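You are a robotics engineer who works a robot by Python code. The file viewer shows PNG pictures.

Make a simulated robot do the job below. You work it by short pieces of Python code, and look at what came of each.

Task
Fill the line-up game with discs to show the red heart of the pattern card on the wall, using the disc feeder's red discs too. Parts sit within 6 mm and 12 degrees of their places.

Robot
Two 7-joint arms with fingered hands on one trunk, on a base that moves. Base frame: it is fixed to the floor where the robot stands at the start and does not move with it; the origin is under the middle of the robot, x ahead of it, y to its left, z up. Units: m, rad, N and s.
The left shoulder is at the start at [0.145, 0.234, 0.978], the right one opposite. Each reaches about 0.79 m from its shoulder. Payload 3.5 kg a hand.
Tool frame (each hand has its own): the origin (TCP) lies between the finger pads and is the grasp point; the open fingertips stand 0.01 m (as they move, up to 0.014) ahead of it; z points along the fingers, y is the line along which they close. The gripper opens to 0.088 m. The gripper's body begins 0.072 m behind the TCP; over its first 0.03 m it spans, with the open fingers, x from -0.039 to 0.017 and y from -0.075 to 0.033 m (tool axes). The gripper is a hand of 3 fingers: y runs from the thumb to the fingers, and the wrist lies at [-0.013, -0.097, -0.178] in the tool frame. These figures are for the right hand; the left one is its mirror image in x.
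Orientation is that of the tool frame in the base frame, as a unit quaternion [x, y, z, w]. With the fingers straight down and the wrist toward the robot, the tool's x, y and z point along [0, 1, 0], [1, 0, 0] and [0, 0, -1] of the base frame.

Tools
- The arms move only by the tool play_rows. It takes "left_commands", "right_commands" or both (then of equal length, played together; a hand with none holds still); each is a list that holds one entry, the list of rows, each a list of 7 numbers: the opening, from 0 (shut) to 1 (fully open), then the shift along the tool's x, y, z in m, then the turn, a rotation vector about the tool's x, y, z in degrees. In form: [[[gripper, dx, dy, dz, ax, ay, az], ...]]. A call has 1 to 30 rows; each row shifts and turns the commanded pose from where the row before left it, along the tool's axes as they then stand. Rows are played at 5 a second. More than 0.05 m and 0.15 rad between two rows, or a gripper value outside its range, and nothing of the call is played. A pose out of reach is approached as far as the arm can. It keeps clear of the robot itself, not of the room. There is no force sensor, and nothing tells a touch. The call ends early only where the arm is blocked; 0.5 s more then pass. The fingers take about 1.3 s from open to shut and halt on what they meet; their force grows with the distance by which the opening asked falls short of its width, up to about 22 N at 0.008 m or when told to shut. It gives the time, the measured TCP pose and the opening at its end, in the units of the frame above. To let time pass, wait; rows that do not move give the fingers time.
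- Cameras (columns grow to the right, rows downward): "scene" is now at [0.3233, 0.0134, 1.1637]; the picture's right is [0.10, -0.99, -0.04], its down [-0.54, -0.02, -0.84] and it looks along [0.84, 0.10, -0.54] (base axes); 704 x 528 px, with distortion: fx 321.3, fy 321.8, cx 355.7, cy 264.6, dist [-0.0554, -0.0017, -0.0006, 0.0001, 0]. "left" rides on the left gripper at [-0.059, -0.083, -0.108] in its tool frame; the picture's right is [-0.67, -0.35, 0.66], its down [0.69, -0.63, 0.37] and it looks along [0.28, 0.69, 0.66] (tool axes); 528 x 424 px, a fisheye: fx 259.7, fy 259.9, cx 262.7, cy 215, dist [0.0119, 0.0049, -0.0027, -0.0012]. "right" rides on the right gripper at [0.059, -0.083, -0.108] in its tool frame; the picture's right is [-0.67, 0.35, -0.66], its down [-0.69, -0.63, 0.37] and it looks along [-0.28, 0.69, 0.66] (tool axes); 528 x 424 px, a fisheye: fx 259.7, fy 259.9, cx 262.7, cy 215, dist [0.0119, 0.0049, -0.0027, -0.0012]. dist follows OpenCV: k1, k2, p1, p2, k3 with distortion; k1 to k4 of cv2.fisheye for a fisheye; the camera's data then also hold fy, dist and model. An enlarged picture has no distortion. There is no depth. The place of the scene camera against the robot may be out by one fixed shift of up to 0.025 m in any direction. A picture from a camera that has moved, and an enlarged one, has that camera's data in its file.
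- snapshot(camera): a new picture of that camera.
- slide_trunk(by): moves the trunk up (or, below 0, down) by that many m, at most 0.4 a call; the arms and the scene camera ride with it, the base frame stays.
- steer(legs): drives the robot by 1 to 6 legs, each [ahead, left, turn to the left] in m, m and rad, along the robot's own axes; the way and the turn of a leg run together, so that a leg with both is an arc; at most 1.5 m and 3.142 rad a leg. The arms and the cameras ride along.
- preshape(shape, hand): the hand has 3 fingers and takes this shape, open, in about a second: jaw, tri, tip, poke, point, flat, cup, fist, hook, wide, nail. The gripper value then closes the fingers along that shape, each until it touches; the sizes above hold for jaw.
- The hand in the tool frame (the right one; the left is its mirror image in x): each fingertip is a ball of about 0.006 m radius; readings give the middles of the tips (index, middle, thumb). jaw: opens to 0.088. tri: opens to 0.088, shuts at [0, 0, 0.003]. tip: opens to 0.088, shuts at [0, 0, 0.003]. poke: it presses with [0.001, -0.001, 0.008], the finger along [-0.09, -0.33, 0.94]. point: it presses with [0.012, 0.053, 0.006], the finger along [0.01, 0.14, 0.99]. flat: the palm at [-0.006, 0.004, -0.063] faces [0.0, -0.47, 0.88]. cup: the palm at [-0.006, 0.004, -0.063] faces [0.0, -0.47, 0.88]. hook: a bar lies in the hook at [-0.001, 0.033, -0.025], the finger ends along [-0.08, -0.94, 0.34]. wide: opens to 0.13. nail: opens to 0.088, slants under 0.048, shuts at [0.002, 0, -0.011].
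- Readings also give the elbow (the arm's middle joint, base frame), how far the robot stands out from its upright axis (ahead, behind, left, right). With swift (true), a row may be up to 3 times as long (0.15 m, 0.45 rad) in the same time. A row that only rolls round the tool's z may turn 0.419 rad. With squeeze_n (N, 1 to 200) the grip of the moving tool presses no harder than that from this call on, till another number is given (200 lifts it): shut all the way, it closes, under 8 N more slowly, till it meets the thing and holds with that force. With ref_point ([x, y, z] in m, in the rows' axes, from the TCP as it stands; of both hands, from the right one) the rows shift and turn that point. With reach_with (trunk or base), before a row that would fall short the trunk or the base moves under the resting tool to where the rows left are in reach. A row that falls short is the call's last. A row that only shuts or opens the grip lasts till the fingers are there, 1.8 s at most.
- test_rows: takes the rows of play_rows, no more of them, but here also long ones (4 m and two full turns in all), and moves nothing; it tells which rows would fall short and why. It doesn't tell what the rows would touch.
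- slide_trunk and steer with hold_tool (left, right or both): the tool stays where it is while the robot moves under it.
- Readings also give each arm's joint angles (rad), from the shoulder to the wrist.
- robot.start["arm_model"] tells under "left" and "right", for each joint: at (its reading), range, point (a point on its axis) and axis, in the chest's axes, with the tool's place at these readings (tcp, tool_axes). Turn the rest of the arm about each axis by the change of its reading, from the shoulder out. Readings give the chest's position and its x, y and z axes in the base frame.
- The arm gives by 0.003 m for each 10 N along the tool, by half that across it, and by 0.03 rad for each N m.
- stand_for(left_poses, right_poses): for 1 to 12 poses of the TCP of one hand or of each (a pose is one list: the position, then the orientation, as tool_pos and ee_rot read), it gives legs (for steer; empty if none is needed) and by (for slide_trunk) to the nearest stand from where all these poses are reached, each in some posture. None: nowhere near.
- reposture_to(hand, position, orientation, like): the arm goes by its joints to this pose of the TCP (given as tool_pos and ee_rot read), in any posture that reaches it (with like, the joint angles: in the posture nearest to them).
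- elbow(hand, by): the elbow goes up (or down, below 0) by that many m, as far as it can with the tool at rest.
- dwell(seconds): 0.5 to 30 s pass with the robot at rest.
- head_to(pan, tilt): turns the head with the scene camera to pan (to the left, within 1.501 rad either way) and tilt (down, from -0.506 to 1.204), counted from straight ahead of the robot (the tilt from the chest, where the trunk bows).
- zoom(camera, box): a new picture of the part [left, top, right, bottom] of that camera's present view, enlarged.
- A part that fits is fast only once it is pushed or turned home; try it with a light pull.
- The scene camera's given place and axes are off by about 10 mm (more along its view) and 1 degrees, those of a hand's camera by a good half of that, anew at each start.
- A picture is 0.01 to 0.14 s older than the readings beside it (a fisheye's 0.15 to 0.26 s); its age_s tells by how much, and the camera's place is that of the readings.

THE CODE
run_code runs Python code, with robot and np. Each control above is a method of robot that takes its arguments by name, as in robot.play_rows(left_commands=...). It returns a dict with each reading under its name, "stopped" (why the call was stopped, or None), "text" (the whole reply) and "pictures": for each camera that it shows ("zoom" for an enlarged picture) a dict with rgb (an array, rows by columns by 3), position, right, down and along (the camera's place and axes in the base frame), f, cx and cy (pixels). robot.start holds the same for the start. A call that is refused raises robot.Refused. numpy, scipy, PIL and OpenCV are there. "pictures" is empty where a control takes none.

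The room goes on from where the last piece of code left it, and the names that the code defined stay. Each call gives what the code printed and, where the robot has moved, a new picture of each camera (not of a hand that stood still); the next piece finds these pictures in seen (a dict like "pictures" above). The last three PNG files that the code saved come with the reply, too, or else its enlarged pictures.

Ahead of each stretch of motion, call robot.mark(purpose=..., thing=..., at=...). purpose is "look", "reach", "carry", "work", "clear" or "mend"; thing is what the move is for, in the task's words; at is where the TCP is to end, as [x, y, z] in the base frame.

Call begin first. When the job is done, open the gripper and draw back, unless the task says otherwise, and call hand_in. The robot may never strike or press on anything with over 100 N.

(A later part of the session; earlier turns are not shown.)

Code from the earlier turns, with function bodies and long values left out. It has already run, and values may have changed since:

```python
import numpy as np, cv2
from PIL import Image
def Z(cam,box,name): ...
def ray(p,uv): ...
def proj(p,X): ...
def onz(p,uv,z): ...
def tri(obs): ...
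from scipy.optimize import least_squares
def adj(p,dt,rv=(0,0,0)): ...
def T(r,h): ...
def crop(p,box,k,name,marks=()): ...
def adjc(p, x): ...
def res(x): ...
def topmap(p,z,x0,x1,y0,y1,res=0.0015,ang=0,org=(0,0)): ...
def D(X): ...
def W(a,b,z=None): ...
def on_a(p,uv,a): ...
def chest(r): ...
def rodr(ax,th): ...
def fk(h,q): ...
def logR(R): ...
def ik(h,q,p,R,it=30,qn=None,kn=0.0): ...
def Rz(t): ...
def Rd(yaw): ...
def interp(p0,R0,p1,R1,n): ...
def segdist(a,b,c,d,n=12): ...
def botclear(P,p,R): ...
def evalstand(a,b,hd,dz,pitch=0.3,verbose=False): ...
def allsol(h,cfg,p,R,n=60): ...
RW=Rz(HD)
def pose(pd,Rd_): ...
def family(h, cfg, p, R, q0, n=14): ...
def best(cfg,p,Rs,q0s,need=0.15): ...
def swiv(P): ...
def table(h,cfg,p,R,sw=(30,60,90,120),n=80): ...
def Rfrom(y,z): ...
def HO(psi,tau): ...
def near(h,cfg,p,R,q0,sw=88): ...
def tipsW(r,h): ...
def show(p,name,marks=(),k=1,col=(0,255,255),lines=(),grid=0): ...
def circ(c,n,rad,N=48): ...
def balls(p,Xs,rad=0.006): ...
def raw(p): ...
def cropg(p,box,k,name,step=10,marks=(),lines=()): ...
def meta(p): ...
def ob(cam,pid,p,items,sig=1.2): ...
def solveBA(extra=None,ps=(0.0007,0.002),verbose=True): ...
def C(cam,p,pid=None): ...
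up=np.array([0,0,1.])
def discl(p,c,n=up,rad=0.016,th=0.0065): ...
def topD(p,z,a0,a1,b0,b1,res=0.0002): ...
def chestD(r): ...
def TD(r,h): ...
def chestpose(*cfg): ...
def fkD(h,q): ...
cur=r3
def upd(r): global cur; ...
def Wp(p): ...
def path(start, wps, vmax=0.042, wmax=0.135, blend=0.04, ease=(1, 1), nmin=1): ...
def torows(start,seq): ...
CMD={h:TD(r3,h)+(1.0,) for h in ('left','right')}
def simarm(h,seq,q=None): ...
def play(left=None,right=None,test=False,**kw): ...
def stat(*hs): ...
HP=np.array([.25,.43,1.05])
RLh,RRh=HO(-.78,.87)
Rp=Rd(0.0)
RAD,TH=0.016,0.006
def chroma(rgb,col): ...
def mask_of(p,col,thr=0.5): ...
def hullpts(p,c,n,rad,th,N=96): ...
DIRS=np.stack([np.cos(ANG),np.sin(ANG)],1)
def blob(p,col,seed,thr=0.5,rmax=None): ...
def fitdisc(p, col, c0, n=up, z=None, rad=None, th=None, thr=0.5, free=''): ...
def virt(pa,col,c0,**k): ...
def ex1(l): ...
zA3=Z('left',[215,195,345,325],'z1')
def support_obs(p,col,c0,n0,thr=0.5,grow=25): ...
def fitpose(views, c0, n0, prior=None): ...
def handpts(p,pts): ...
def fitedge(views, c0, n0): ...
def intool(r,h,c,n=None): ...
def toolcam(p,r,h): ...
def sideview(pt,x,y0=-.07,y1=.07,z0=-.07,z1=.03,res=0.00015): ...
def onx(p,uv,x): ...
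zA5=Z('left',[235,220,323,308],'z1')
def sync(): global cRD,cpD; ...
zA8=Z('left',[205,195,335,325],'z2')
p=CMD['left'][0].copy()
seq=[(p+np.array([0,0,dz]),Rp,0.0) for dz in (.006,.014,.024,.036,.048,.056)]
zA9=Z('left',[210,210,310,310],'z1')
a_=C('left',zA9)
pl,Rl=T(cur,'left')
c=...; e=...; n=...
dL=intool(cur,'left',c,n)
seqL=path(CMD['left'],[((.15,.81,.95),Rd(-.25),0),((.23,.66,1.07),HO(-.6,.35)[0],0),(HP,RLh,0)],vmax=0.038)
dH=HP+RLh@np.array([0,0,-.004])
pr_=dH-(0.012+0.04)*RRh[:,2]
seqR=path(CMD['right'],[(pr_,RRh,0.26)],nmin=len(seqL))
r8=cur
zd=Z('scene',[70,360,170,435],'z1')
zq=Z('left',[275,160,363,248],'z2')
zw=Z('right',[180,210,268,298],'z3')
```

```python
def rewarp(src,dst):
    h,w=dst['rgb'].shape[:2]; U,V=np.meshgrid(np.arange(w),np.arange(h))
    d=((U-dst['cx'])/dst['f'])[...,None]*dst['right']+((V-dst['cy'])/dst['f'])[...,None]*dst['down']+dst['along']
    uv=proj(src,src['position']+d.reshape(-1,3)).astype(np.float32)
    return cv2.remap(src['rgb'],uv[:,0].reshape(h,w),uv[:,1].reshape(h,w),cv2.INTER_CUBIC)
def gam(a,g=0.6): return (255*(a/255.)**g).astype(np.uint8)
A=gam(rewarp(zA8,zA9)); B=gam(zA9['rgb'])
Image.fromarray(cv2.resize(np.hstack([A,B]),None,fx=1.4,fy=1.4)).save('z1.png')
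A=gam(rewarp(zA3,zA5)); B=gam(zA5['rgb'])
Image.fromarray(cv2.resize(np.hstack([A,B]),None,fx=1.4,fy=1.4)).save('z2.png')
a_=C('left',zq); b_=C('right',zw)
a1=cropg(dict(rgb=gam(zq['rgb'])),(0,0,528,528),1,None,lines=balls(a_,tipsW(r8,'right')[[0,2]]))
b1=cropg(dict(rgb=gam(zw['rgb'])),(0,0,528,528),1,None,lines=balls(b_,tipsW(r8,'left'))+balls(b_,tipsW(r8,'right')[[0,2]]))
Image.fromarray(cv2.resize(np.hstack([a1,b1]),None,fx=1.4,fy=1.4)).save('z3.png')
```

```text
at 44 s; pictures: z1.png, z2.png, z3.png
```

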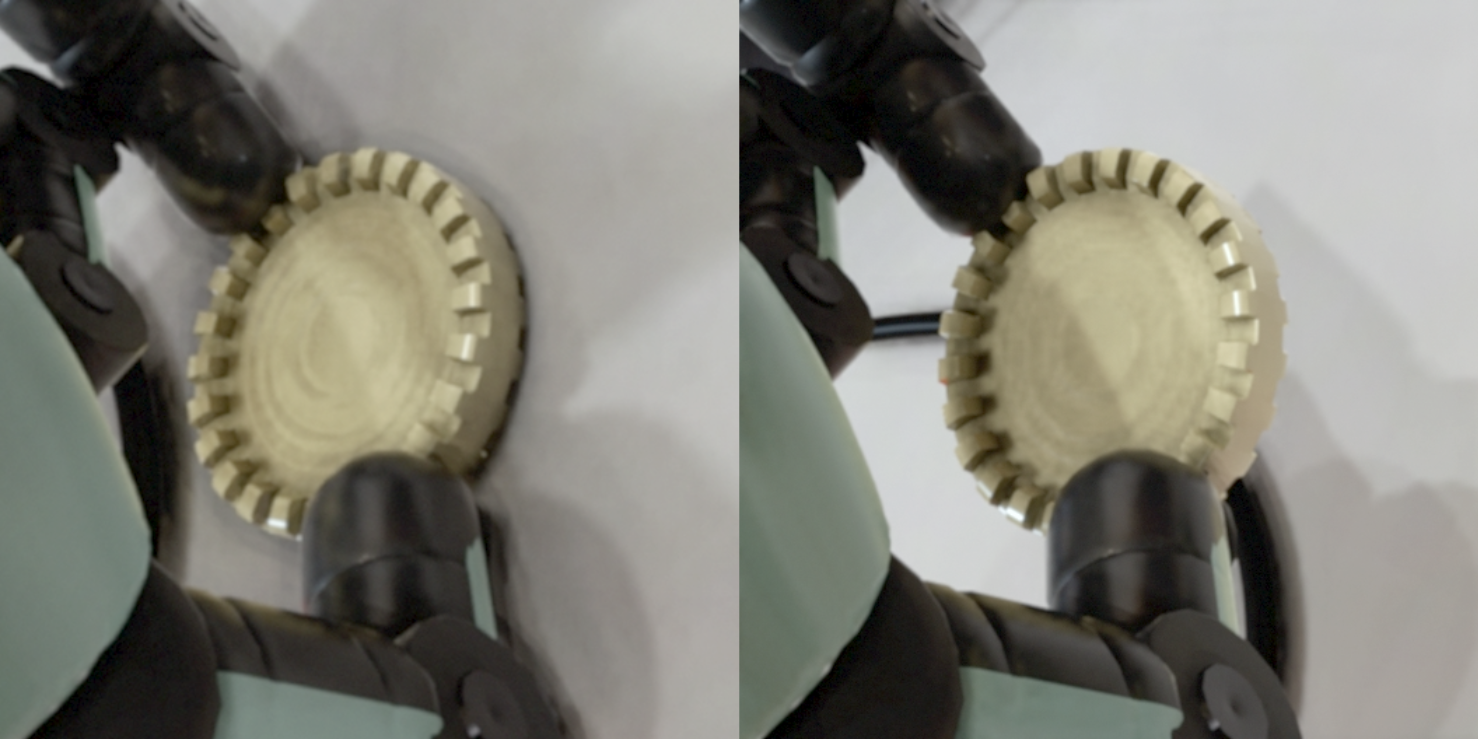

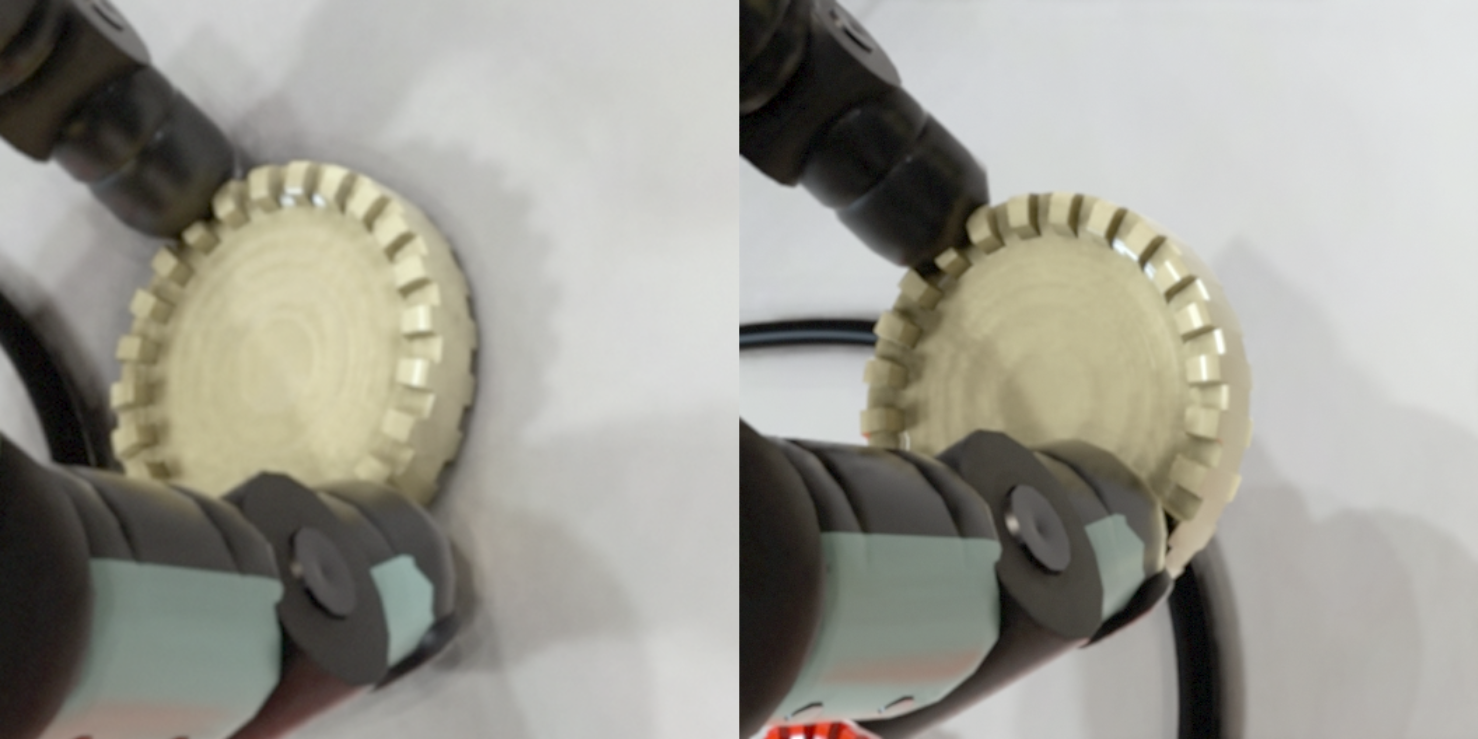

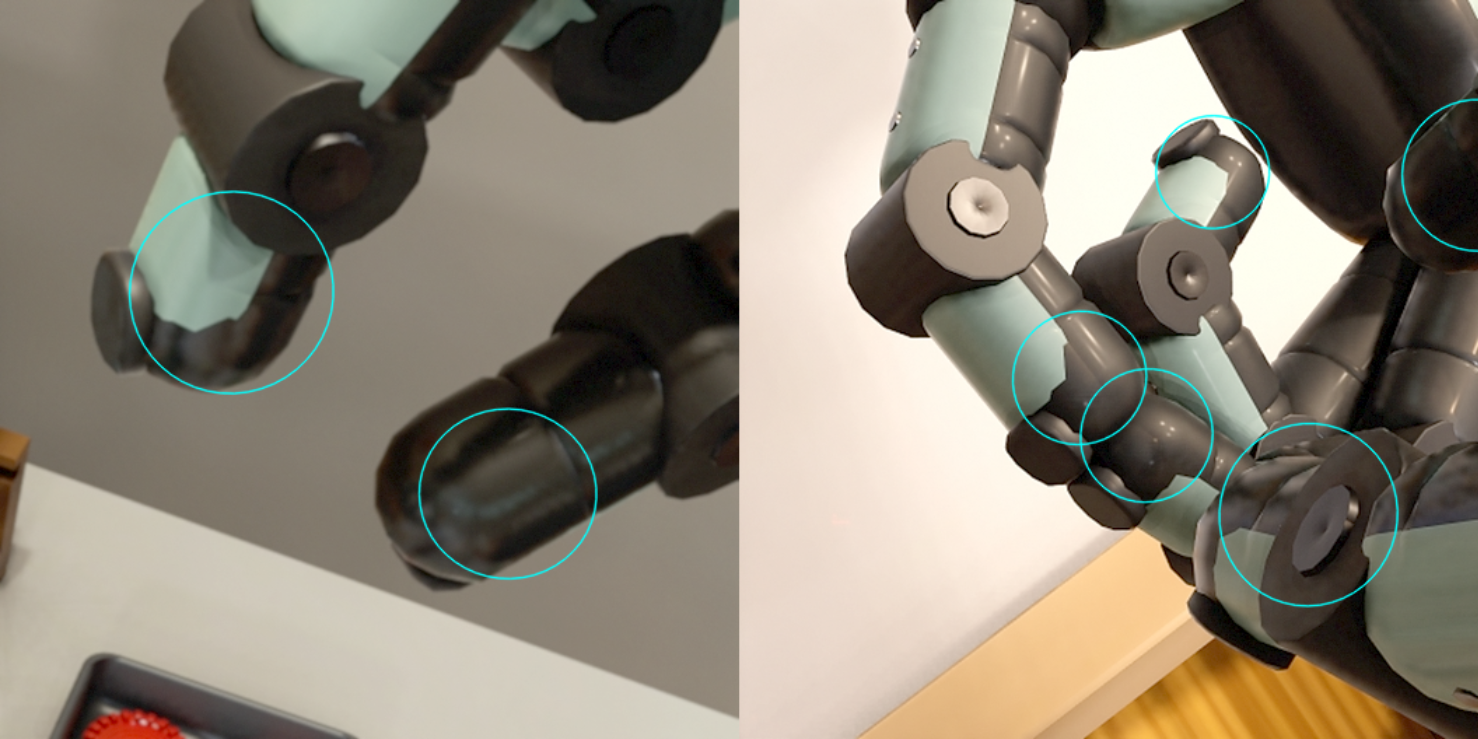

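```python
zda=C('scene',zd)
pts=blob(zda,'cream',np.array([377,197])); hs=(pts@DIRS.T).max(0)+.5
c0=onz(zda,(377,197),0.739)
u=np.array([1,0,0.]);v=np.array([0,1,0.])
def f(x):
    n=up+x[2]*u+x[3]*v; return (hullpts(zda,np.array([x[0],x[1],0.739]),n/np.linalg.norm(n),RAD,TH)@DIRS.T).max(0)-hs
so=least_squares(f,[c0[0],c0[1],0,0],x_scale=[1e-3,1e-3,.05,.05]); print(D([so.x[0],so.x[1],.739]),RW.T@np.array([so.x[2],so.x[3],1]),np.abs(so.fun).max())
d1=D([so.x[0],so.x[1],.739])+np.array([.002,-.003,0])
robot.mark(purpose="mend", thing="cream disc", at=Wp((d1[0],d1[1],.752)))
sync()
seq=path(CMD['left'],[((.23,.66,1.07),HO(-.6,.35)[0],.5),((d1[0],.82,.95),Rd(-.1),1),((d1[0],d1[1],.83),Rp,1)])
simarm('left',seq)
o=play(left=seq)
upd(robot.preshape(shape='tip',hand='left'))
seq=path(CMD['left'],[((d1[0],d1[1],.768),Rp,.47)],vmax=0.025)
o=play(left=seq)
zA=Z('left',[225,205,335,315],'z1'); zC=Z('scene',[70,355,160,425],'z2')
```

```text
[0.1607 0.84   0.739 ] [ 0.001  -0.2205  1.    ] 2.670741898941287
left 15 rows; bottle 0.112 margin 0.21 err 0.0001 |q6| 0.53 dq 0.35 [ 0.72  1.71 -1.49  2.1   0.26 -0.59  1.86] elbow [-0.08  0.96  1.23]
left t=47.4 tcp [0.161  0.8358 0.8296] err mm [-1.7 -1.1 -0.4] rot mrad [ 0.  0. -1.] open 0.088 
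    q [0.7, 1.698, -1.461, 2.096, 0.274, -0.593, 1.852] elbow [-0.086  0.963  1.228] tips [[0.0, 0.0492, 0.0023], [0.007, -0.0032, -0.04], [-0.0001, -0.0494, 0.0004]]
left t=49.6 tcp [0.1629 0.8379 0.77  ] err mm [0.3 0.9 2. ] rot mrad [ 0.  0. -1.] open 0.0478 
    q [0.578, 1.538, -1.417, 1.93, 0.112, -0.579, 1.941] elbow [-0.073  0.957  1.175] tips [[-0.0009, 0.0292, 0.0029], [0.0077, -0.0034, -0.0394], [0.0, -0.0297, 0.0024]]
at 50 s; pictures: scene, left, z1.png, z2.png
```

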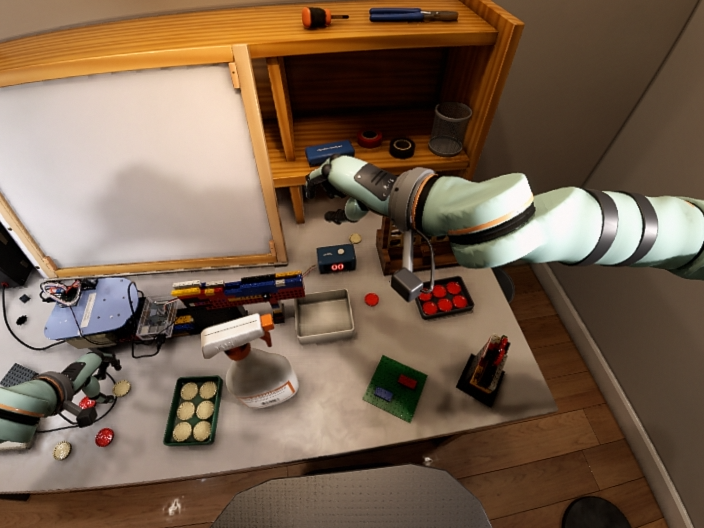

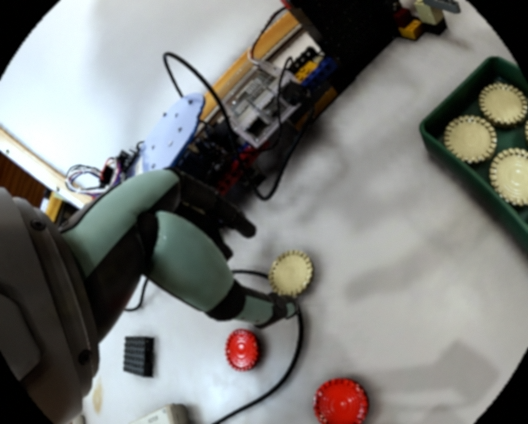

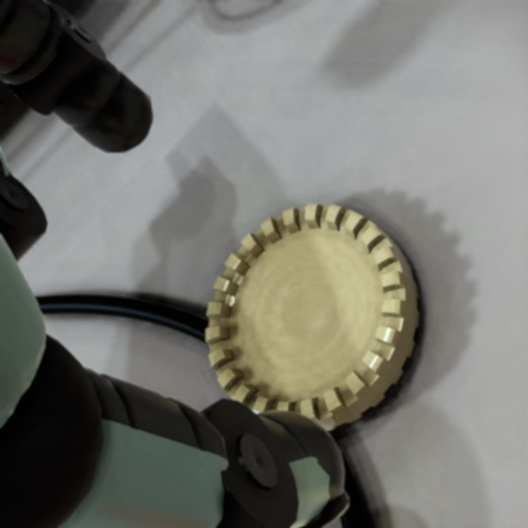

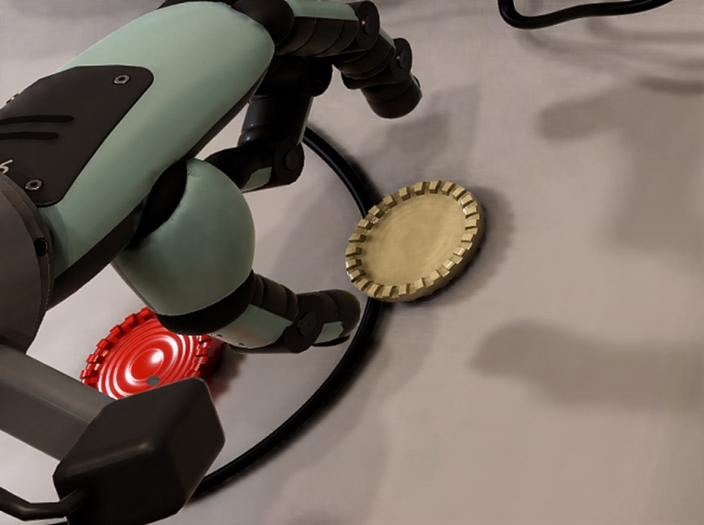

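```python
a_=C('left',zA)
eA=[(206,335),(208,305),(219,275),(238,247),(262,222),(290,208),(320,204),(350,210),(382,228),(406,258),(417,295),(418,325),(409,360),(386,395),(355,420),(213,365),(228,393)]
c,n,e=fitedge([(a_,eA)],W(.163,.837,.743),up); print(D(c),RW.T@n,e); dc=D(c); nD=RW.T@n
Lf=C('left',seen['left'])
def gridD(a,a0,a1,b0,b1,res,step=.01):
    a=np.ascontiguousarray(a)
    for x in np.arange(np.ceil(a0/step)*step,a1,step):
        r_=int((a1-x)/res); cv2.line(a,(0,r_),(a.shape[1],r_),(120,160,255),1); cv2.putText(a,'%.2f'%x,(2,r_-2),0,.4,(0,0,255),1)
    for y in np.arange(np.ceil(b0/step)*step,b1,step):
        c_=int((b1-y)/res); cv2.line(a,(c_,0),(c_,a.shape[0]),(120,160,255),1); cv2.putText(a,'%.2f'%y,(c_+2,12),0,.4,(0,0,255),1)
    return a
def mapD(p,z,a0,a1,b0,b1,res=0.00015,g=0.7): return gridD(gam(topD(p,z,a0,a1,b0,b1,res),g),a0,a1,b0,b1,res)
Image.fromarray(np.hstack([mapD(a_,0.740,.115,.205,.795,.88),mapD(C('scene',zC),0.736,.115,.205,.795,.88)])).save('z1.png')
```

```text
[0.1631 0.8382 0.7413] [ 0.0296 -0.1188  0.9925] 0.8797387259556442
at 50 s; pictures: z1.png
```

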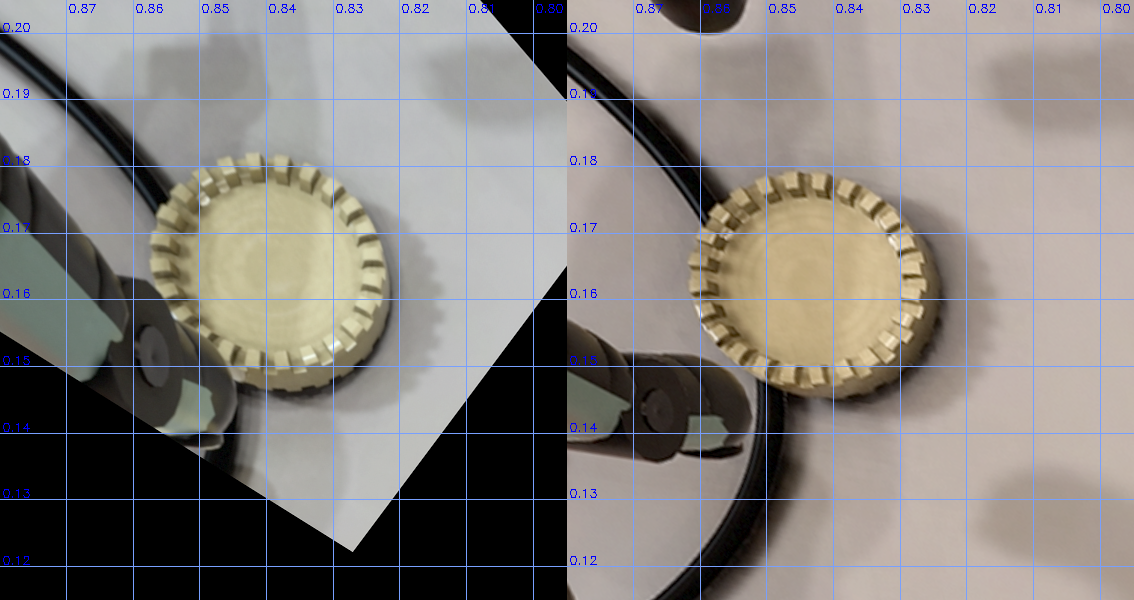

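```python
Rp=Rd(0.1)
p=np.array([.1632,.8372,.7497])
o=play(left=path(CMD['left'],[(p,Rp,.47)],vmax=0.01))
o=play(left=[(p,Rp,0.0)]*3,squeeze_n=2)
BX=[225,215,325,315]
g0=Z('left',BX,'tmp')
o=play(left=[(p+np.array([0,0,dz]),Rp,0.0) for dz in (.005,.013,.02)],squeeze_n=2)
g1=Z('left',BX,'tmp')
upd(robot.dwell(seconds=2.0)); stat('left')
g2=Z('left',BX,'tmp')
def strip(ps,name='z1',g=0.65): Image.fromarray(np.hstack([gam(p['rgb'],g) for p in ps])).save(name+'.png')
strip([g0,g1,g2])
```

```text
left t=50.9 tcp [0.163  0.8392 0.7498] err mm [-0.2  2.   0.1] rot mrad [-4.  2.  1.] open 0.0413 
    q [0.588, 1.487, -1.445, 1.902, 0.133, -0.67, 2.051] elbow [-0.07   0.952  1.16 ] tips [[-0.0002, 0.0259, 0.003], [0.0087, -0.0027, -0.0402], [-0.0004, -0.0266, 0.0028]]
left t=52.2 tcp [0.1632 0.8391 0.7497] err mm [-0.   1.9  0. ] rot mrad [-4.  2. -2.] open 0.0305 
    q [0.59, 1.487, -1.445, 1.902, 0.133, -0.67, 2.051] elbow [-0.07   0.952  1.16 ] tips [[-0.0004, 0.0196, 0.003], [0.0072, -0.003, -0.0423], [0.0, -0.022, 0.0015]]
left t=53.2 tcp [0.1636 0.8385 0.7688] err mm [ 0.4  1.3 -0.9] rot mrad [-4.  2. -2.] open 0.0305 
    q [0.613, 1.536, -1.445, 1.957, 0.183, -0.681, 2.023] elbow [-0.073  0.959  1.174] tips [[-0.0004, 0.0196, 0.003], [0.0067, -0.0027, -0.0426], [0.0, -0.022, 0.0015]]
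left t=55.2 tcp [0.1636 0.8384 0.7686] err mm [ 0.4  1.2 -1.1] rot mrad [-4.  2. -2.] open 0.0305 
    q [0.613, 1.536, -1.445, 1.957, 0.182, -0.679, 2.023] elbow [-0.07   0.956  1.172] tips [[-0.0004, 0.0196, 0.003], [0.0067, -0.0027, -0.0426], [0.0, -0.022, 0.0015]]
at 55 s; pictures: scene, left, tmp.png, z1.png
```

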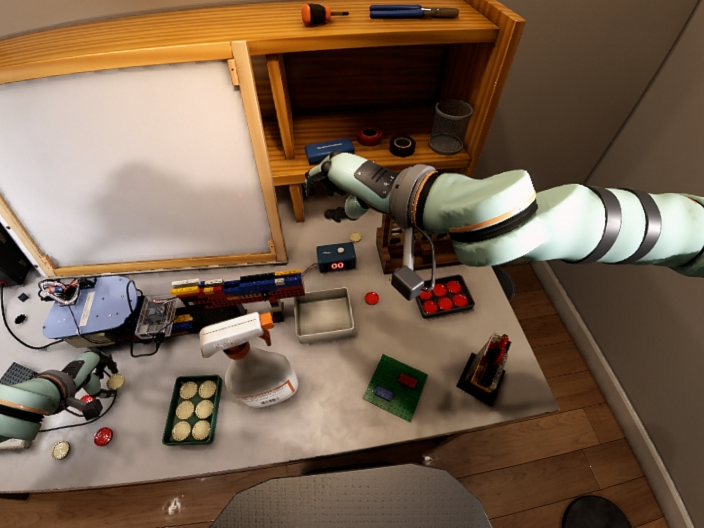

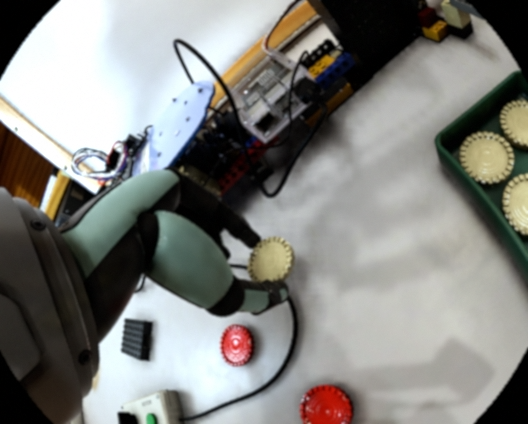

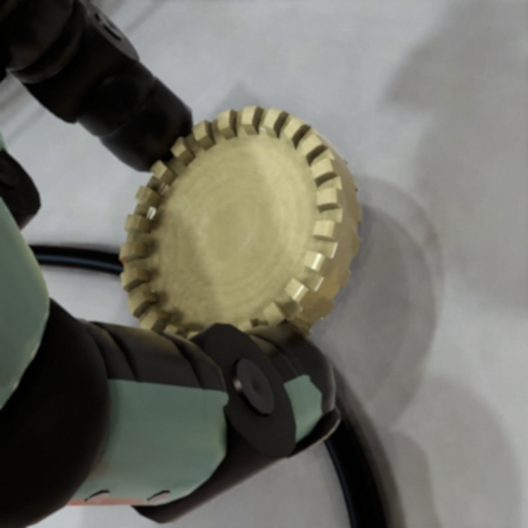

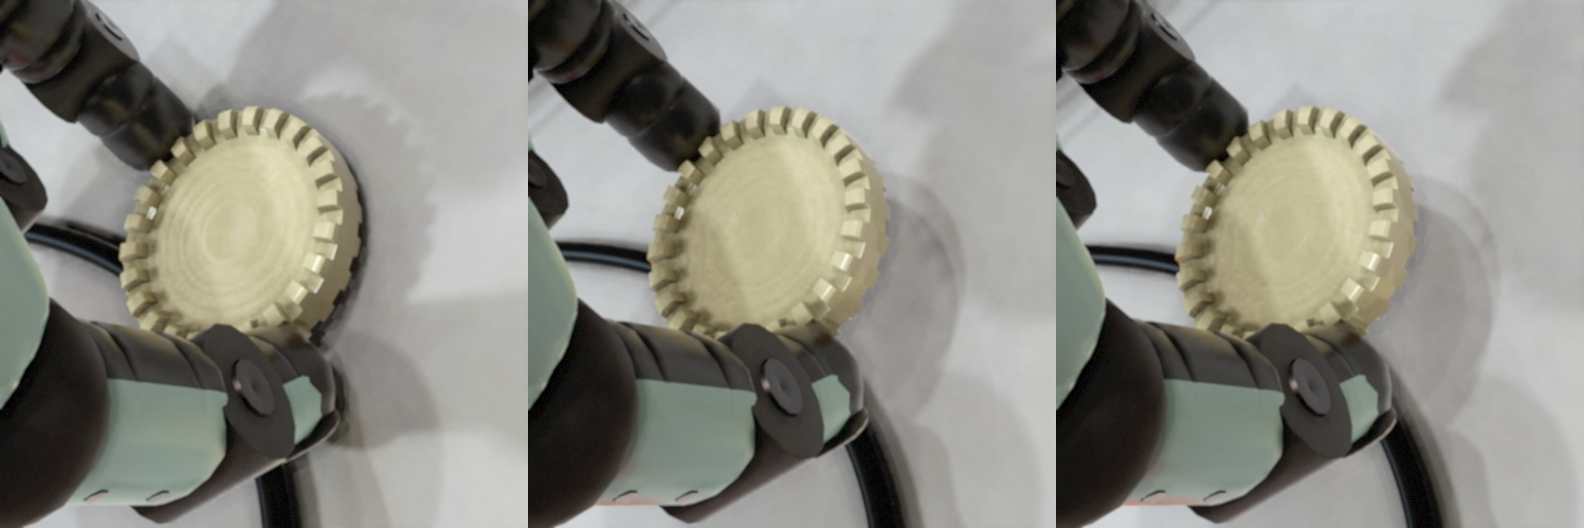

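```python
a_=C('left',g2); pl,Rl=T(cur,'left')
c,n,e=fitedge([(a_,[(120,255),(124,222),(136,193),(151,167),(196,124),(222,111),(255,106),(290,112),(318,130),(345,160),(359,200),(361,235),(353,275),(333,312),(122,285),(135,317)])],pl+Rl@[0,0,.008],up); dL=intool(cur,'left',c,n); print(dL,e)
robot.mark(purpose="carry", thing="cream disc", at=Wp(HP))
sync()
dH=HP+RLh@np.array([0,0,.008])
seqL=path(CMD['left'],[((.165,.82,.95),Rd(-.2),0),((.23,.66,1.07),HO(-.6,.35)[0],0),(HP,RLh,0)],vmax=0.038)
pr_=dH-(0.012+0.035)*RRh[:,2]
seqR=path(CMD['right'],[(pr_,RRh,0.26)],nmin=8)
simarm('left',seqL)
o=play(left=seqL,right=seqR,squeeze_n=2)
def zoomat(cam,X,half,name='tmp'):
    p=seen[cam] if False else robot.snapshot(camera=cam)['pictures'][cam]
    uv=proj(C(cam,p),X); h,w=p['rgb'].shape[:2]; hx,hy=(half*4/3,half) if cam=='scene' else (half,half)
    x=min(max(uv[0],hx),w-hx); y=min(max(uv[1],hy),h-hy)
    q=robot.zoom(camera=cam,box=[int(round(x-hx)),int(round(y-hy)),int(round(x+hx)),int(round(y+hy))])['pictures']['zoom']
    if name!='tmp': Image.fromarray(q['rgb']).save(name+'.png')
    return q
Xd=W(*dH)
hR=zoomat('right',Xd,50,'z1'); hL=zoomat('left',Xd,55,'z2'); hS=zoomat('scene',Xd,44,'z3')
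```

```text
(array([-0.0007,  0.005 ,  0.0085]), array([-0.1377,  0.0279, -0.9901])) 0.9412905193816843
left 18 rows; bottle 0.112 margin 0.24 err 0.0001 |q6| 0.47 dq 0.34 [ 1.3   0.96 -1.19  1.66  2.47 -0.83  0.37] elbow [0.11 0.83 1.18]
left t=59.4 tcp [0.2486 0.4309 1.0516] err mm [-1.4  0.9  1.6] rot mrad [ 3.  1. -0.] open 0.0305 
    q [1.306, 0.969, -1.201, 1.665, 2.477, -0.82, 0.356] elbow [0.102 0.829 1.181] tips [[-0.0004, 0.0196, 0.003], [0.0067, -0.0027, -0.0426], [0.0, -0.022, 0.0015]]
right t=59.4 tcp [0.224  0.4043 1.0805] err mm [-0.4  0.2 -0.3] rot mrad [-1. -0.  3.] open 0.0198 
    q [1.066, 1.004, -1.03, 2.314, 0.463, -0.81, 1.354] elbow [ 0.026 -0.018  1.136] tips [[-0.0006, 0.0166, 0.0031], [-0.0059, -0.0036, -0.0391], [0.0001, -0.0178, 0.0024]]
at 59 s; pictures: scene, right, left, z1.png, z2.png, z3.png
```

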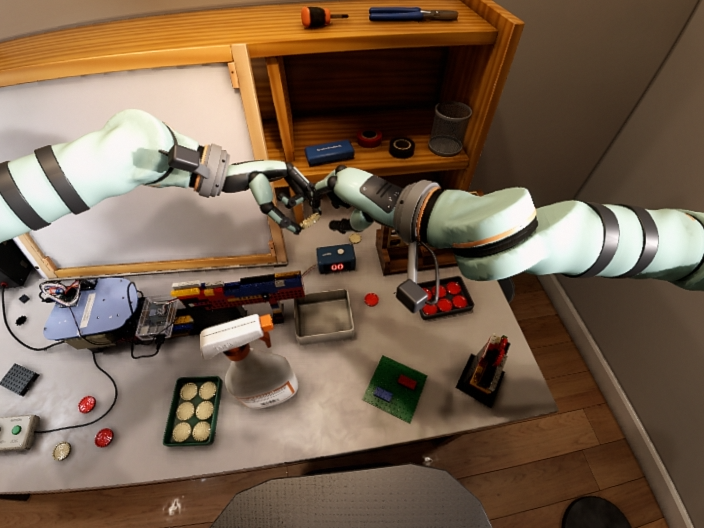

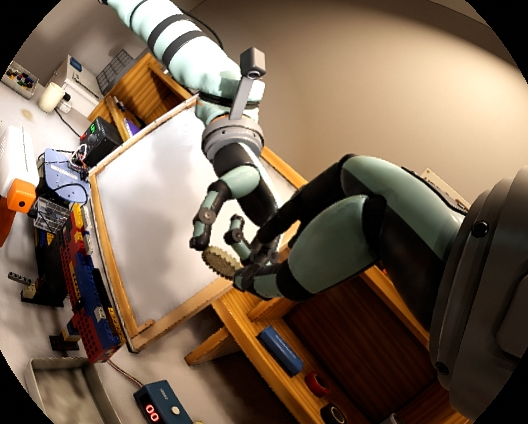

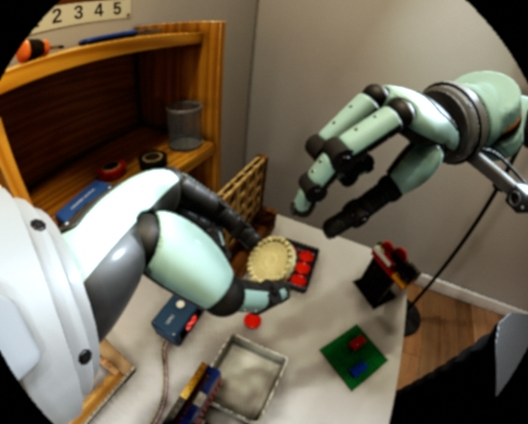

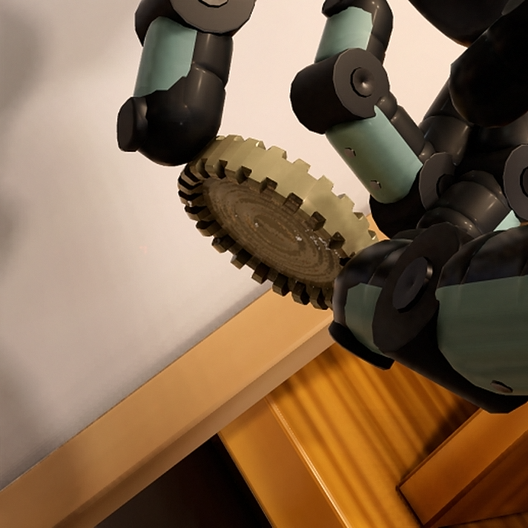

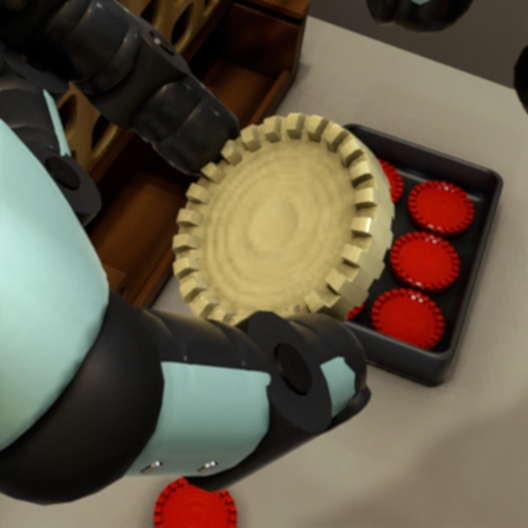

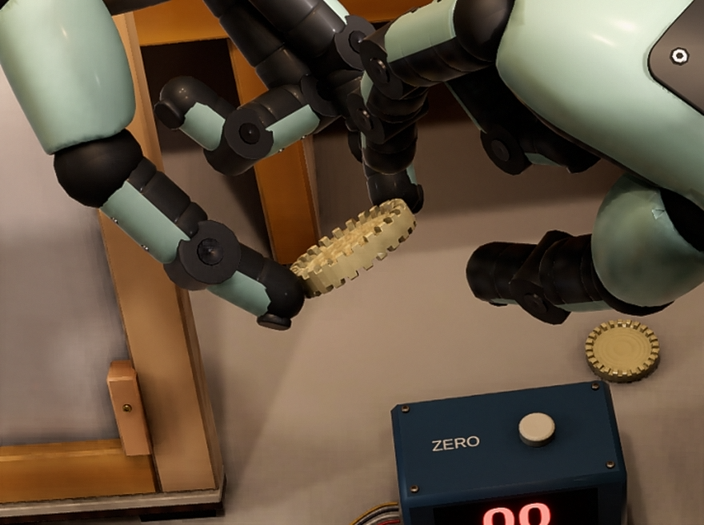

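```python
r9=cur
vR=(C('right',hR),[(178,182),(183,168),(213,139),(236,135),(259,141),(284,152),(306,164),(331,181),(352,202),(367,220),(377,240),(181,200),(194,227),(211,247),(231,265),(252,281),(272,292),(293,303),(313,308),(327,310)])
vL=(C('left',hL),[(173,268),(173,240),(180,210),(190,186),(204,166),(243,128),(266,118),(295,113),(320,116),(345,128),(372,152),(389,185),(394,222),(387,260),(369,292),(349,315),(181,295)])
vS=(C('scene',hS),[(291,266),(312,248),(335,231),(358,215),(384,202),(400,199),(410,208),(416,226),(407,238),(394,250),(377,261),(357,275),(338,286),(320,294),(307,297)])
pl,Rl=T(cur,'left')
for nm,vw in (('R',[vR]),('L',[vL]),('S',[vS]),('RL',[vR,vL]),('RLS',[vR,vL,vS])):
    c,n,e=fitedge(vw,Xd,-Rl[:,2]); print(nm,intool(cur,'left',c,n),intool(cur,'right',c,n),round(e,2))
c,n,e=fitedge([vR,vL],Xd,-Rl[:,2])
def ov(p,c,n,extra=()): return cropg(dict(rgb=gam(p['rgb'],.75)),(0,0,p['rgb'].shape[1],p['rgb'].shape[0]),1,None,lines=discl(p,c+n*TH/2,n,th=TH)+list(extra))
tp=np.vstack([tipsW(cur,'left')[[0,2]],tipsW(cur,'right')[[0,2]]])
Image.fromarray(np.hstack([ov(v[0],c,n,balls(v[0],tp)) for v in (vR,vL,vS)])).save('z1.png')
```

```text
R (array([0.0047, 0.0015, 0.0046]), array([-0.1227,  0.0498, -0.9912])) (array([-0.0003,  0.0045,  0.0501]), array([-0.0544,  0.9907, -0.125 ])) 0.8
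L (array([-0.0016,  0.0031,  0.0099]), array([-0.1619,  0.0585, -0.9851])) (array([-0.0019, -0.0008,  0.0439]), array([-0.0632,  0.9844, -0.1641])) 0.6
S (array([0.0014, 0.004 , 0.0062]), array([-0.1471,  0.0477, -0.988 ])) (array([-0.0028,  0.0028,  0.0469]), array([-0.0524,  0.9874, -0.1494])) 0.56
RL (array([-0.002 ,  0.001 ,  0.0083]), array([-0.1238,  0.0075, -0.9923])) (array([0.0001, 0.0008, 0.0435]), array([-0.0121,  0.9919, -0.1261])) 4.75
RLS (array([-0.002 ,  0.001 ,  0.0079]), array([-0.0974,  0.0089, -0.9952])) (array([0.0002, 0.0012, 0.0435]), array([-0.0136,  0.9949, -0.0997])) 6.26
Traceback (most recent call last):
  File "code55", line 12, in <module>
    Image.fromarray(np.hstack([ov(v[0],c,n,balls(v[0],tp)) for v in (vR,vL,vS)])).save('z1.png')
                    ~~~~~~~~~^^^^^^^^^^^^^^^^^^^^^^^^^^^^^^^^^^^^^^^^^^^^^^^^^^^
ValueError: all the input array dimensions except for the concatenation axis must match exactly, but along dimension 0, the array at index 0 has size 528 and the array at index 2 has size 525
at 59 s; pictures: none, as the robot has not moved
```

```python
def hcat(ims):
    h=max(a.shape[0] for a in ims); return np.hstack([np.pad(a,((0,h-a.shape[0]),(0,0),(0,0))) for a in ims])
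def relmove(h,dp,Rrel=np.eye(3)):
    # target given in the hand's present tool frame -> commanded pose
    p,R,g=CMD[h]; return p+R@np.array(dp),R@Rrel
cR_=np.array([-0.001,0.001,0.0445]); nR_=np.array([-0.055,0.988,-0.14])
Rrel=Rfrom(nR_,np.array([0,0,1.])-nR_*nR_[2]/(nR_@nR_))
GZ=0.012
pg,Rg=relmove('right',cR_-Rrel@np.array([0,-0.0006,GZ]),Rrel)
robot.mark(purpose="reach", thing="cream disc in the left hand", at=Wp(pg))
seq=path(CMD['right'],[(pg-0.018*Rg[:,2],Rg,.26),(pg,Rg,.26)],vmax=0.014,wmax=.1,blend=.005)
o=play(right=seq)
hR=zoomat('right',Xd,50); hL=zoomat('left',Xd,55); hS=zoomat('scene',Xd,44)
Image.fromarray(hcat([gam(p['rgb'],.75) for p in (hR,hL,hS)])).save('z1.png')
```

```text
right t=60.7 tcp [0.2399 0.4175 1.0561] err mm [ 0.1 -0.8  0.3] rot mrad [-5.  3. -5.] open 0.0198 
    q [0.857, 0.845, -0.958, 2.229, 0.15, -0.754, 1.381] elbow [0.013 0.004 1.069] tips [[-0.0006, 0.0166, 0.0031], [-0.0059, -0.0036, -0.0391], [0.0001, -0.0178, 0.0024]]
at 61 s; pictures: scene, right, z1.png
```

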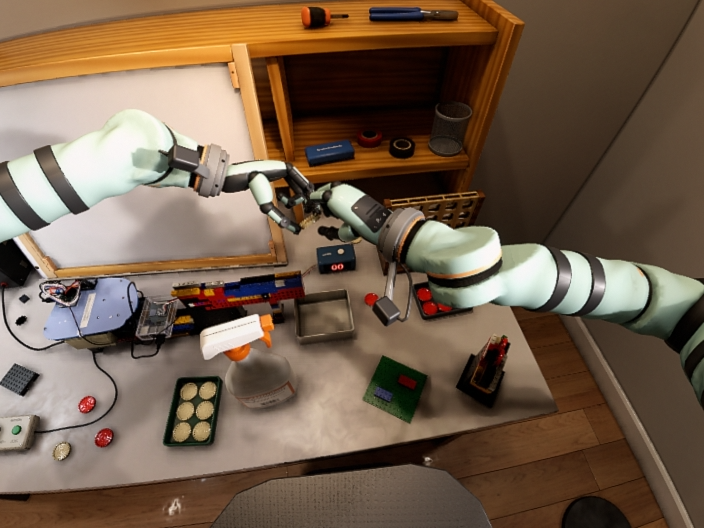

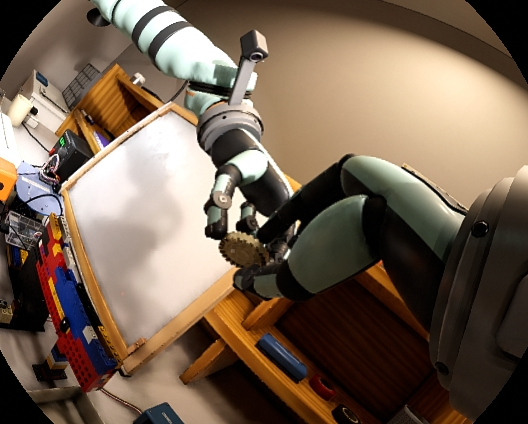

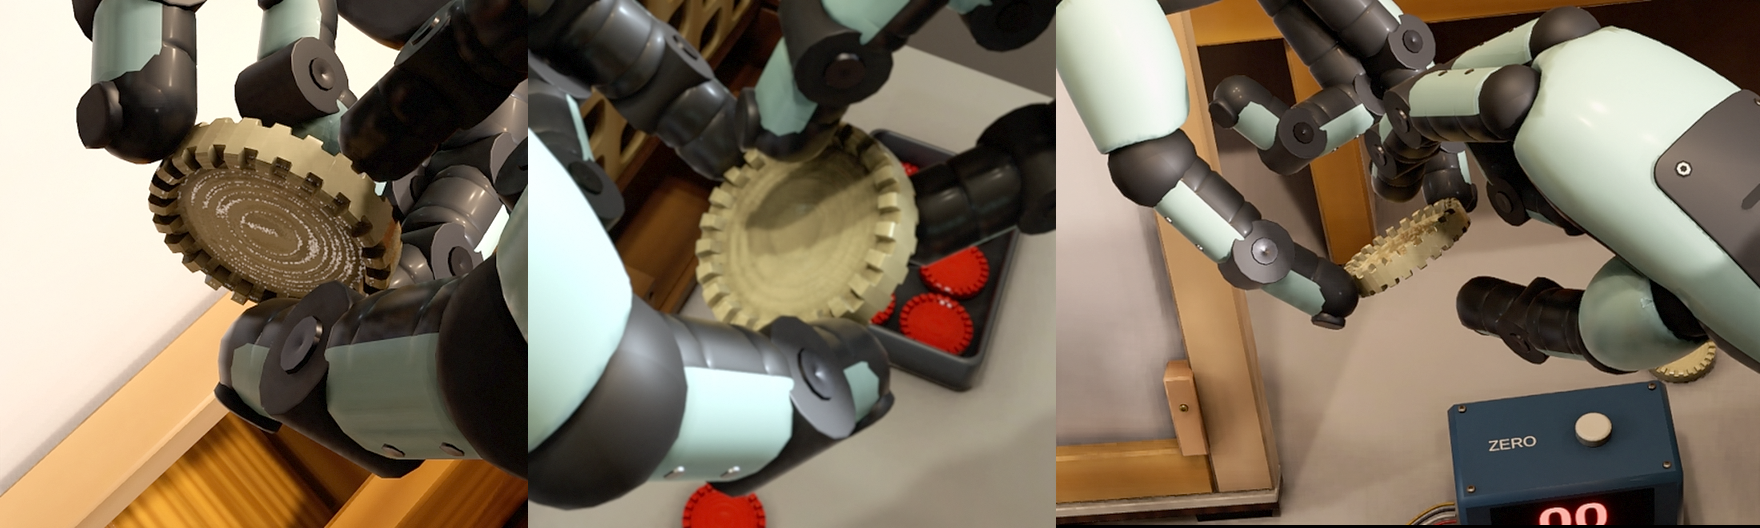

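```python
pg,Rg=relmove('right',[0,0.0015,0])
o=play(right=[(pg,Rg,.2),(pg,Rg,0.0),(pg,Rg,0.0),(pg,Rg,0.0)],squeeze_n=3)
stat('left')
hR=zoomat('right',Xd,50); hL=zoomat('left',Xd,55); hS=zoomat('scene',Xd,44)
Image.fromarray(hcat([gam(p['rgb'],.75) for p in (hR,hL,hS)])).save('z1.png')
```

```text
right t=62.4 tcp [0.2404 0.4187 1.0565] err mm [-0.1 -0.2 -0.5] rot mrad [-4.  4. -4.] open 0.0014 
    q [0.86, 0.843, -0.958, 2.225, 0.154, -0.754, 1.381] elbow [0.009 0.007 1.067] tips [[0.0019, 0.0079, 0.0043], [-0.0063, -0.0028, -0.0439], [-0.0008, -0.0072, 0.0029]]
left t=62.4 tcp [0.2486 0.4311 1.0515] err mm [-1.4  1.1  1.5] rot mrad [4. 2. 2.] open 0.0306 
    q [1.306, 0.969, -1.201, 1.665, 2.477, -0.82, 0.356] elbow [0.102 0.829 1.181] tips [[-0.0004, 0.0196, 0.003], [0.0067, -0.0027, -0.0426], [0.0, -0.022, 0.0015]]
at 62 s; pictures: scene, right, z1.png
```

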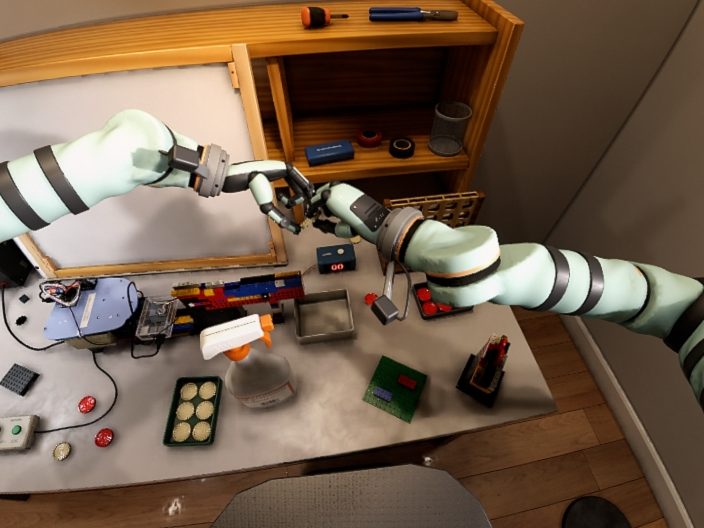

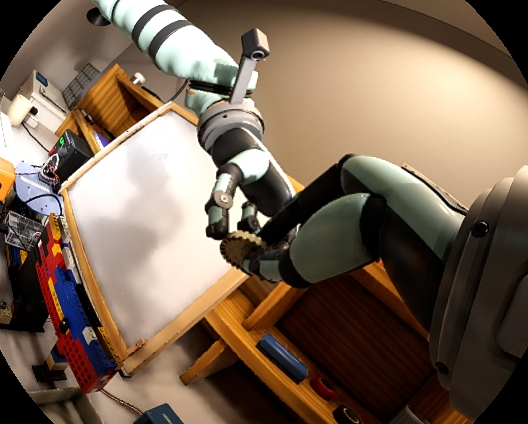

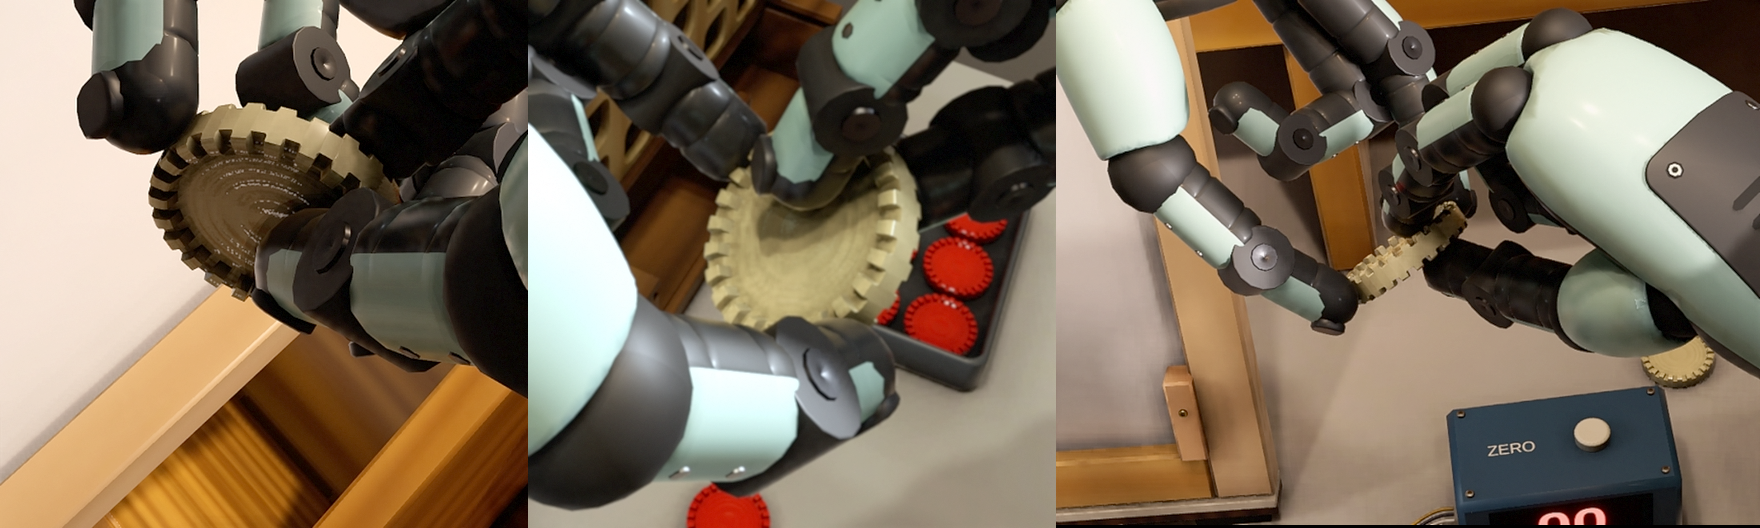

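```python
robot.mark(purpose="clear", thing="cream disc", at=Wp(HP-0.03*RLh[:,2]))
pl_,Rl_,_=CMD['left']
seqL=[(pl_,Rl_,.55),(pl_-0.008*Rl_[:,2]+0.004*Rl_[:,0],Rl_,.55),(pl_-0.02*Rl_[:,2]+0.016*Rl_[:,0],Rl_,.55),(pl_-0.03*Rl_[:,2]+0.03*Rl_[:,0],Rl_,.55)]
o=play(left=seqL); stat('right')
pr,Rr=T(cur,'right'); Xd=pr+Rr@[0,0,GZ]
hR=zoomat('right',Xd,44); hL=zoomat('left',Xd,50); hS=zoomat('scene',Xd,44)
Image.fromarray(hcat([gam(p['rgb'],.75) for p in (hR,hL,hS)])).save('z1.png')
```

```text
left t=64.7 tcp [0.2786 0.4617 1.0458] err mm [-1.1  1.6 -0.6] rot mrad [4. 2. 2.] open 0.0468 
    q [1.243, 0.951, -1.107, 1.522, 2.552, -0.984, 0.295] elbow [0.098 0.829 1.17 ] tips [[0.0002, 0.0301, 0.0027], [0.0064, -0.0027, -0.04], [0.0001, -0.0309, 0.0021]]
right t=64.7 tcp [0.2407 0.4189 1.0563] err mm [ 0.1 -0.  -0.7] rot mrad [-5.  4. -2.] open 0.0004 
    q [0.862, 0.843, -0.958, 2.227, 0.155, -0.756, 1.381] elbow [0.013 0.005 1.068] tips [[0.0019, 0.0079, 0.0043], [-0.0063, -0.0028, -0.0439], [0.0004, -0.0076, 0.003]]
at 65 s; pictures: scene, left, z1.png
```

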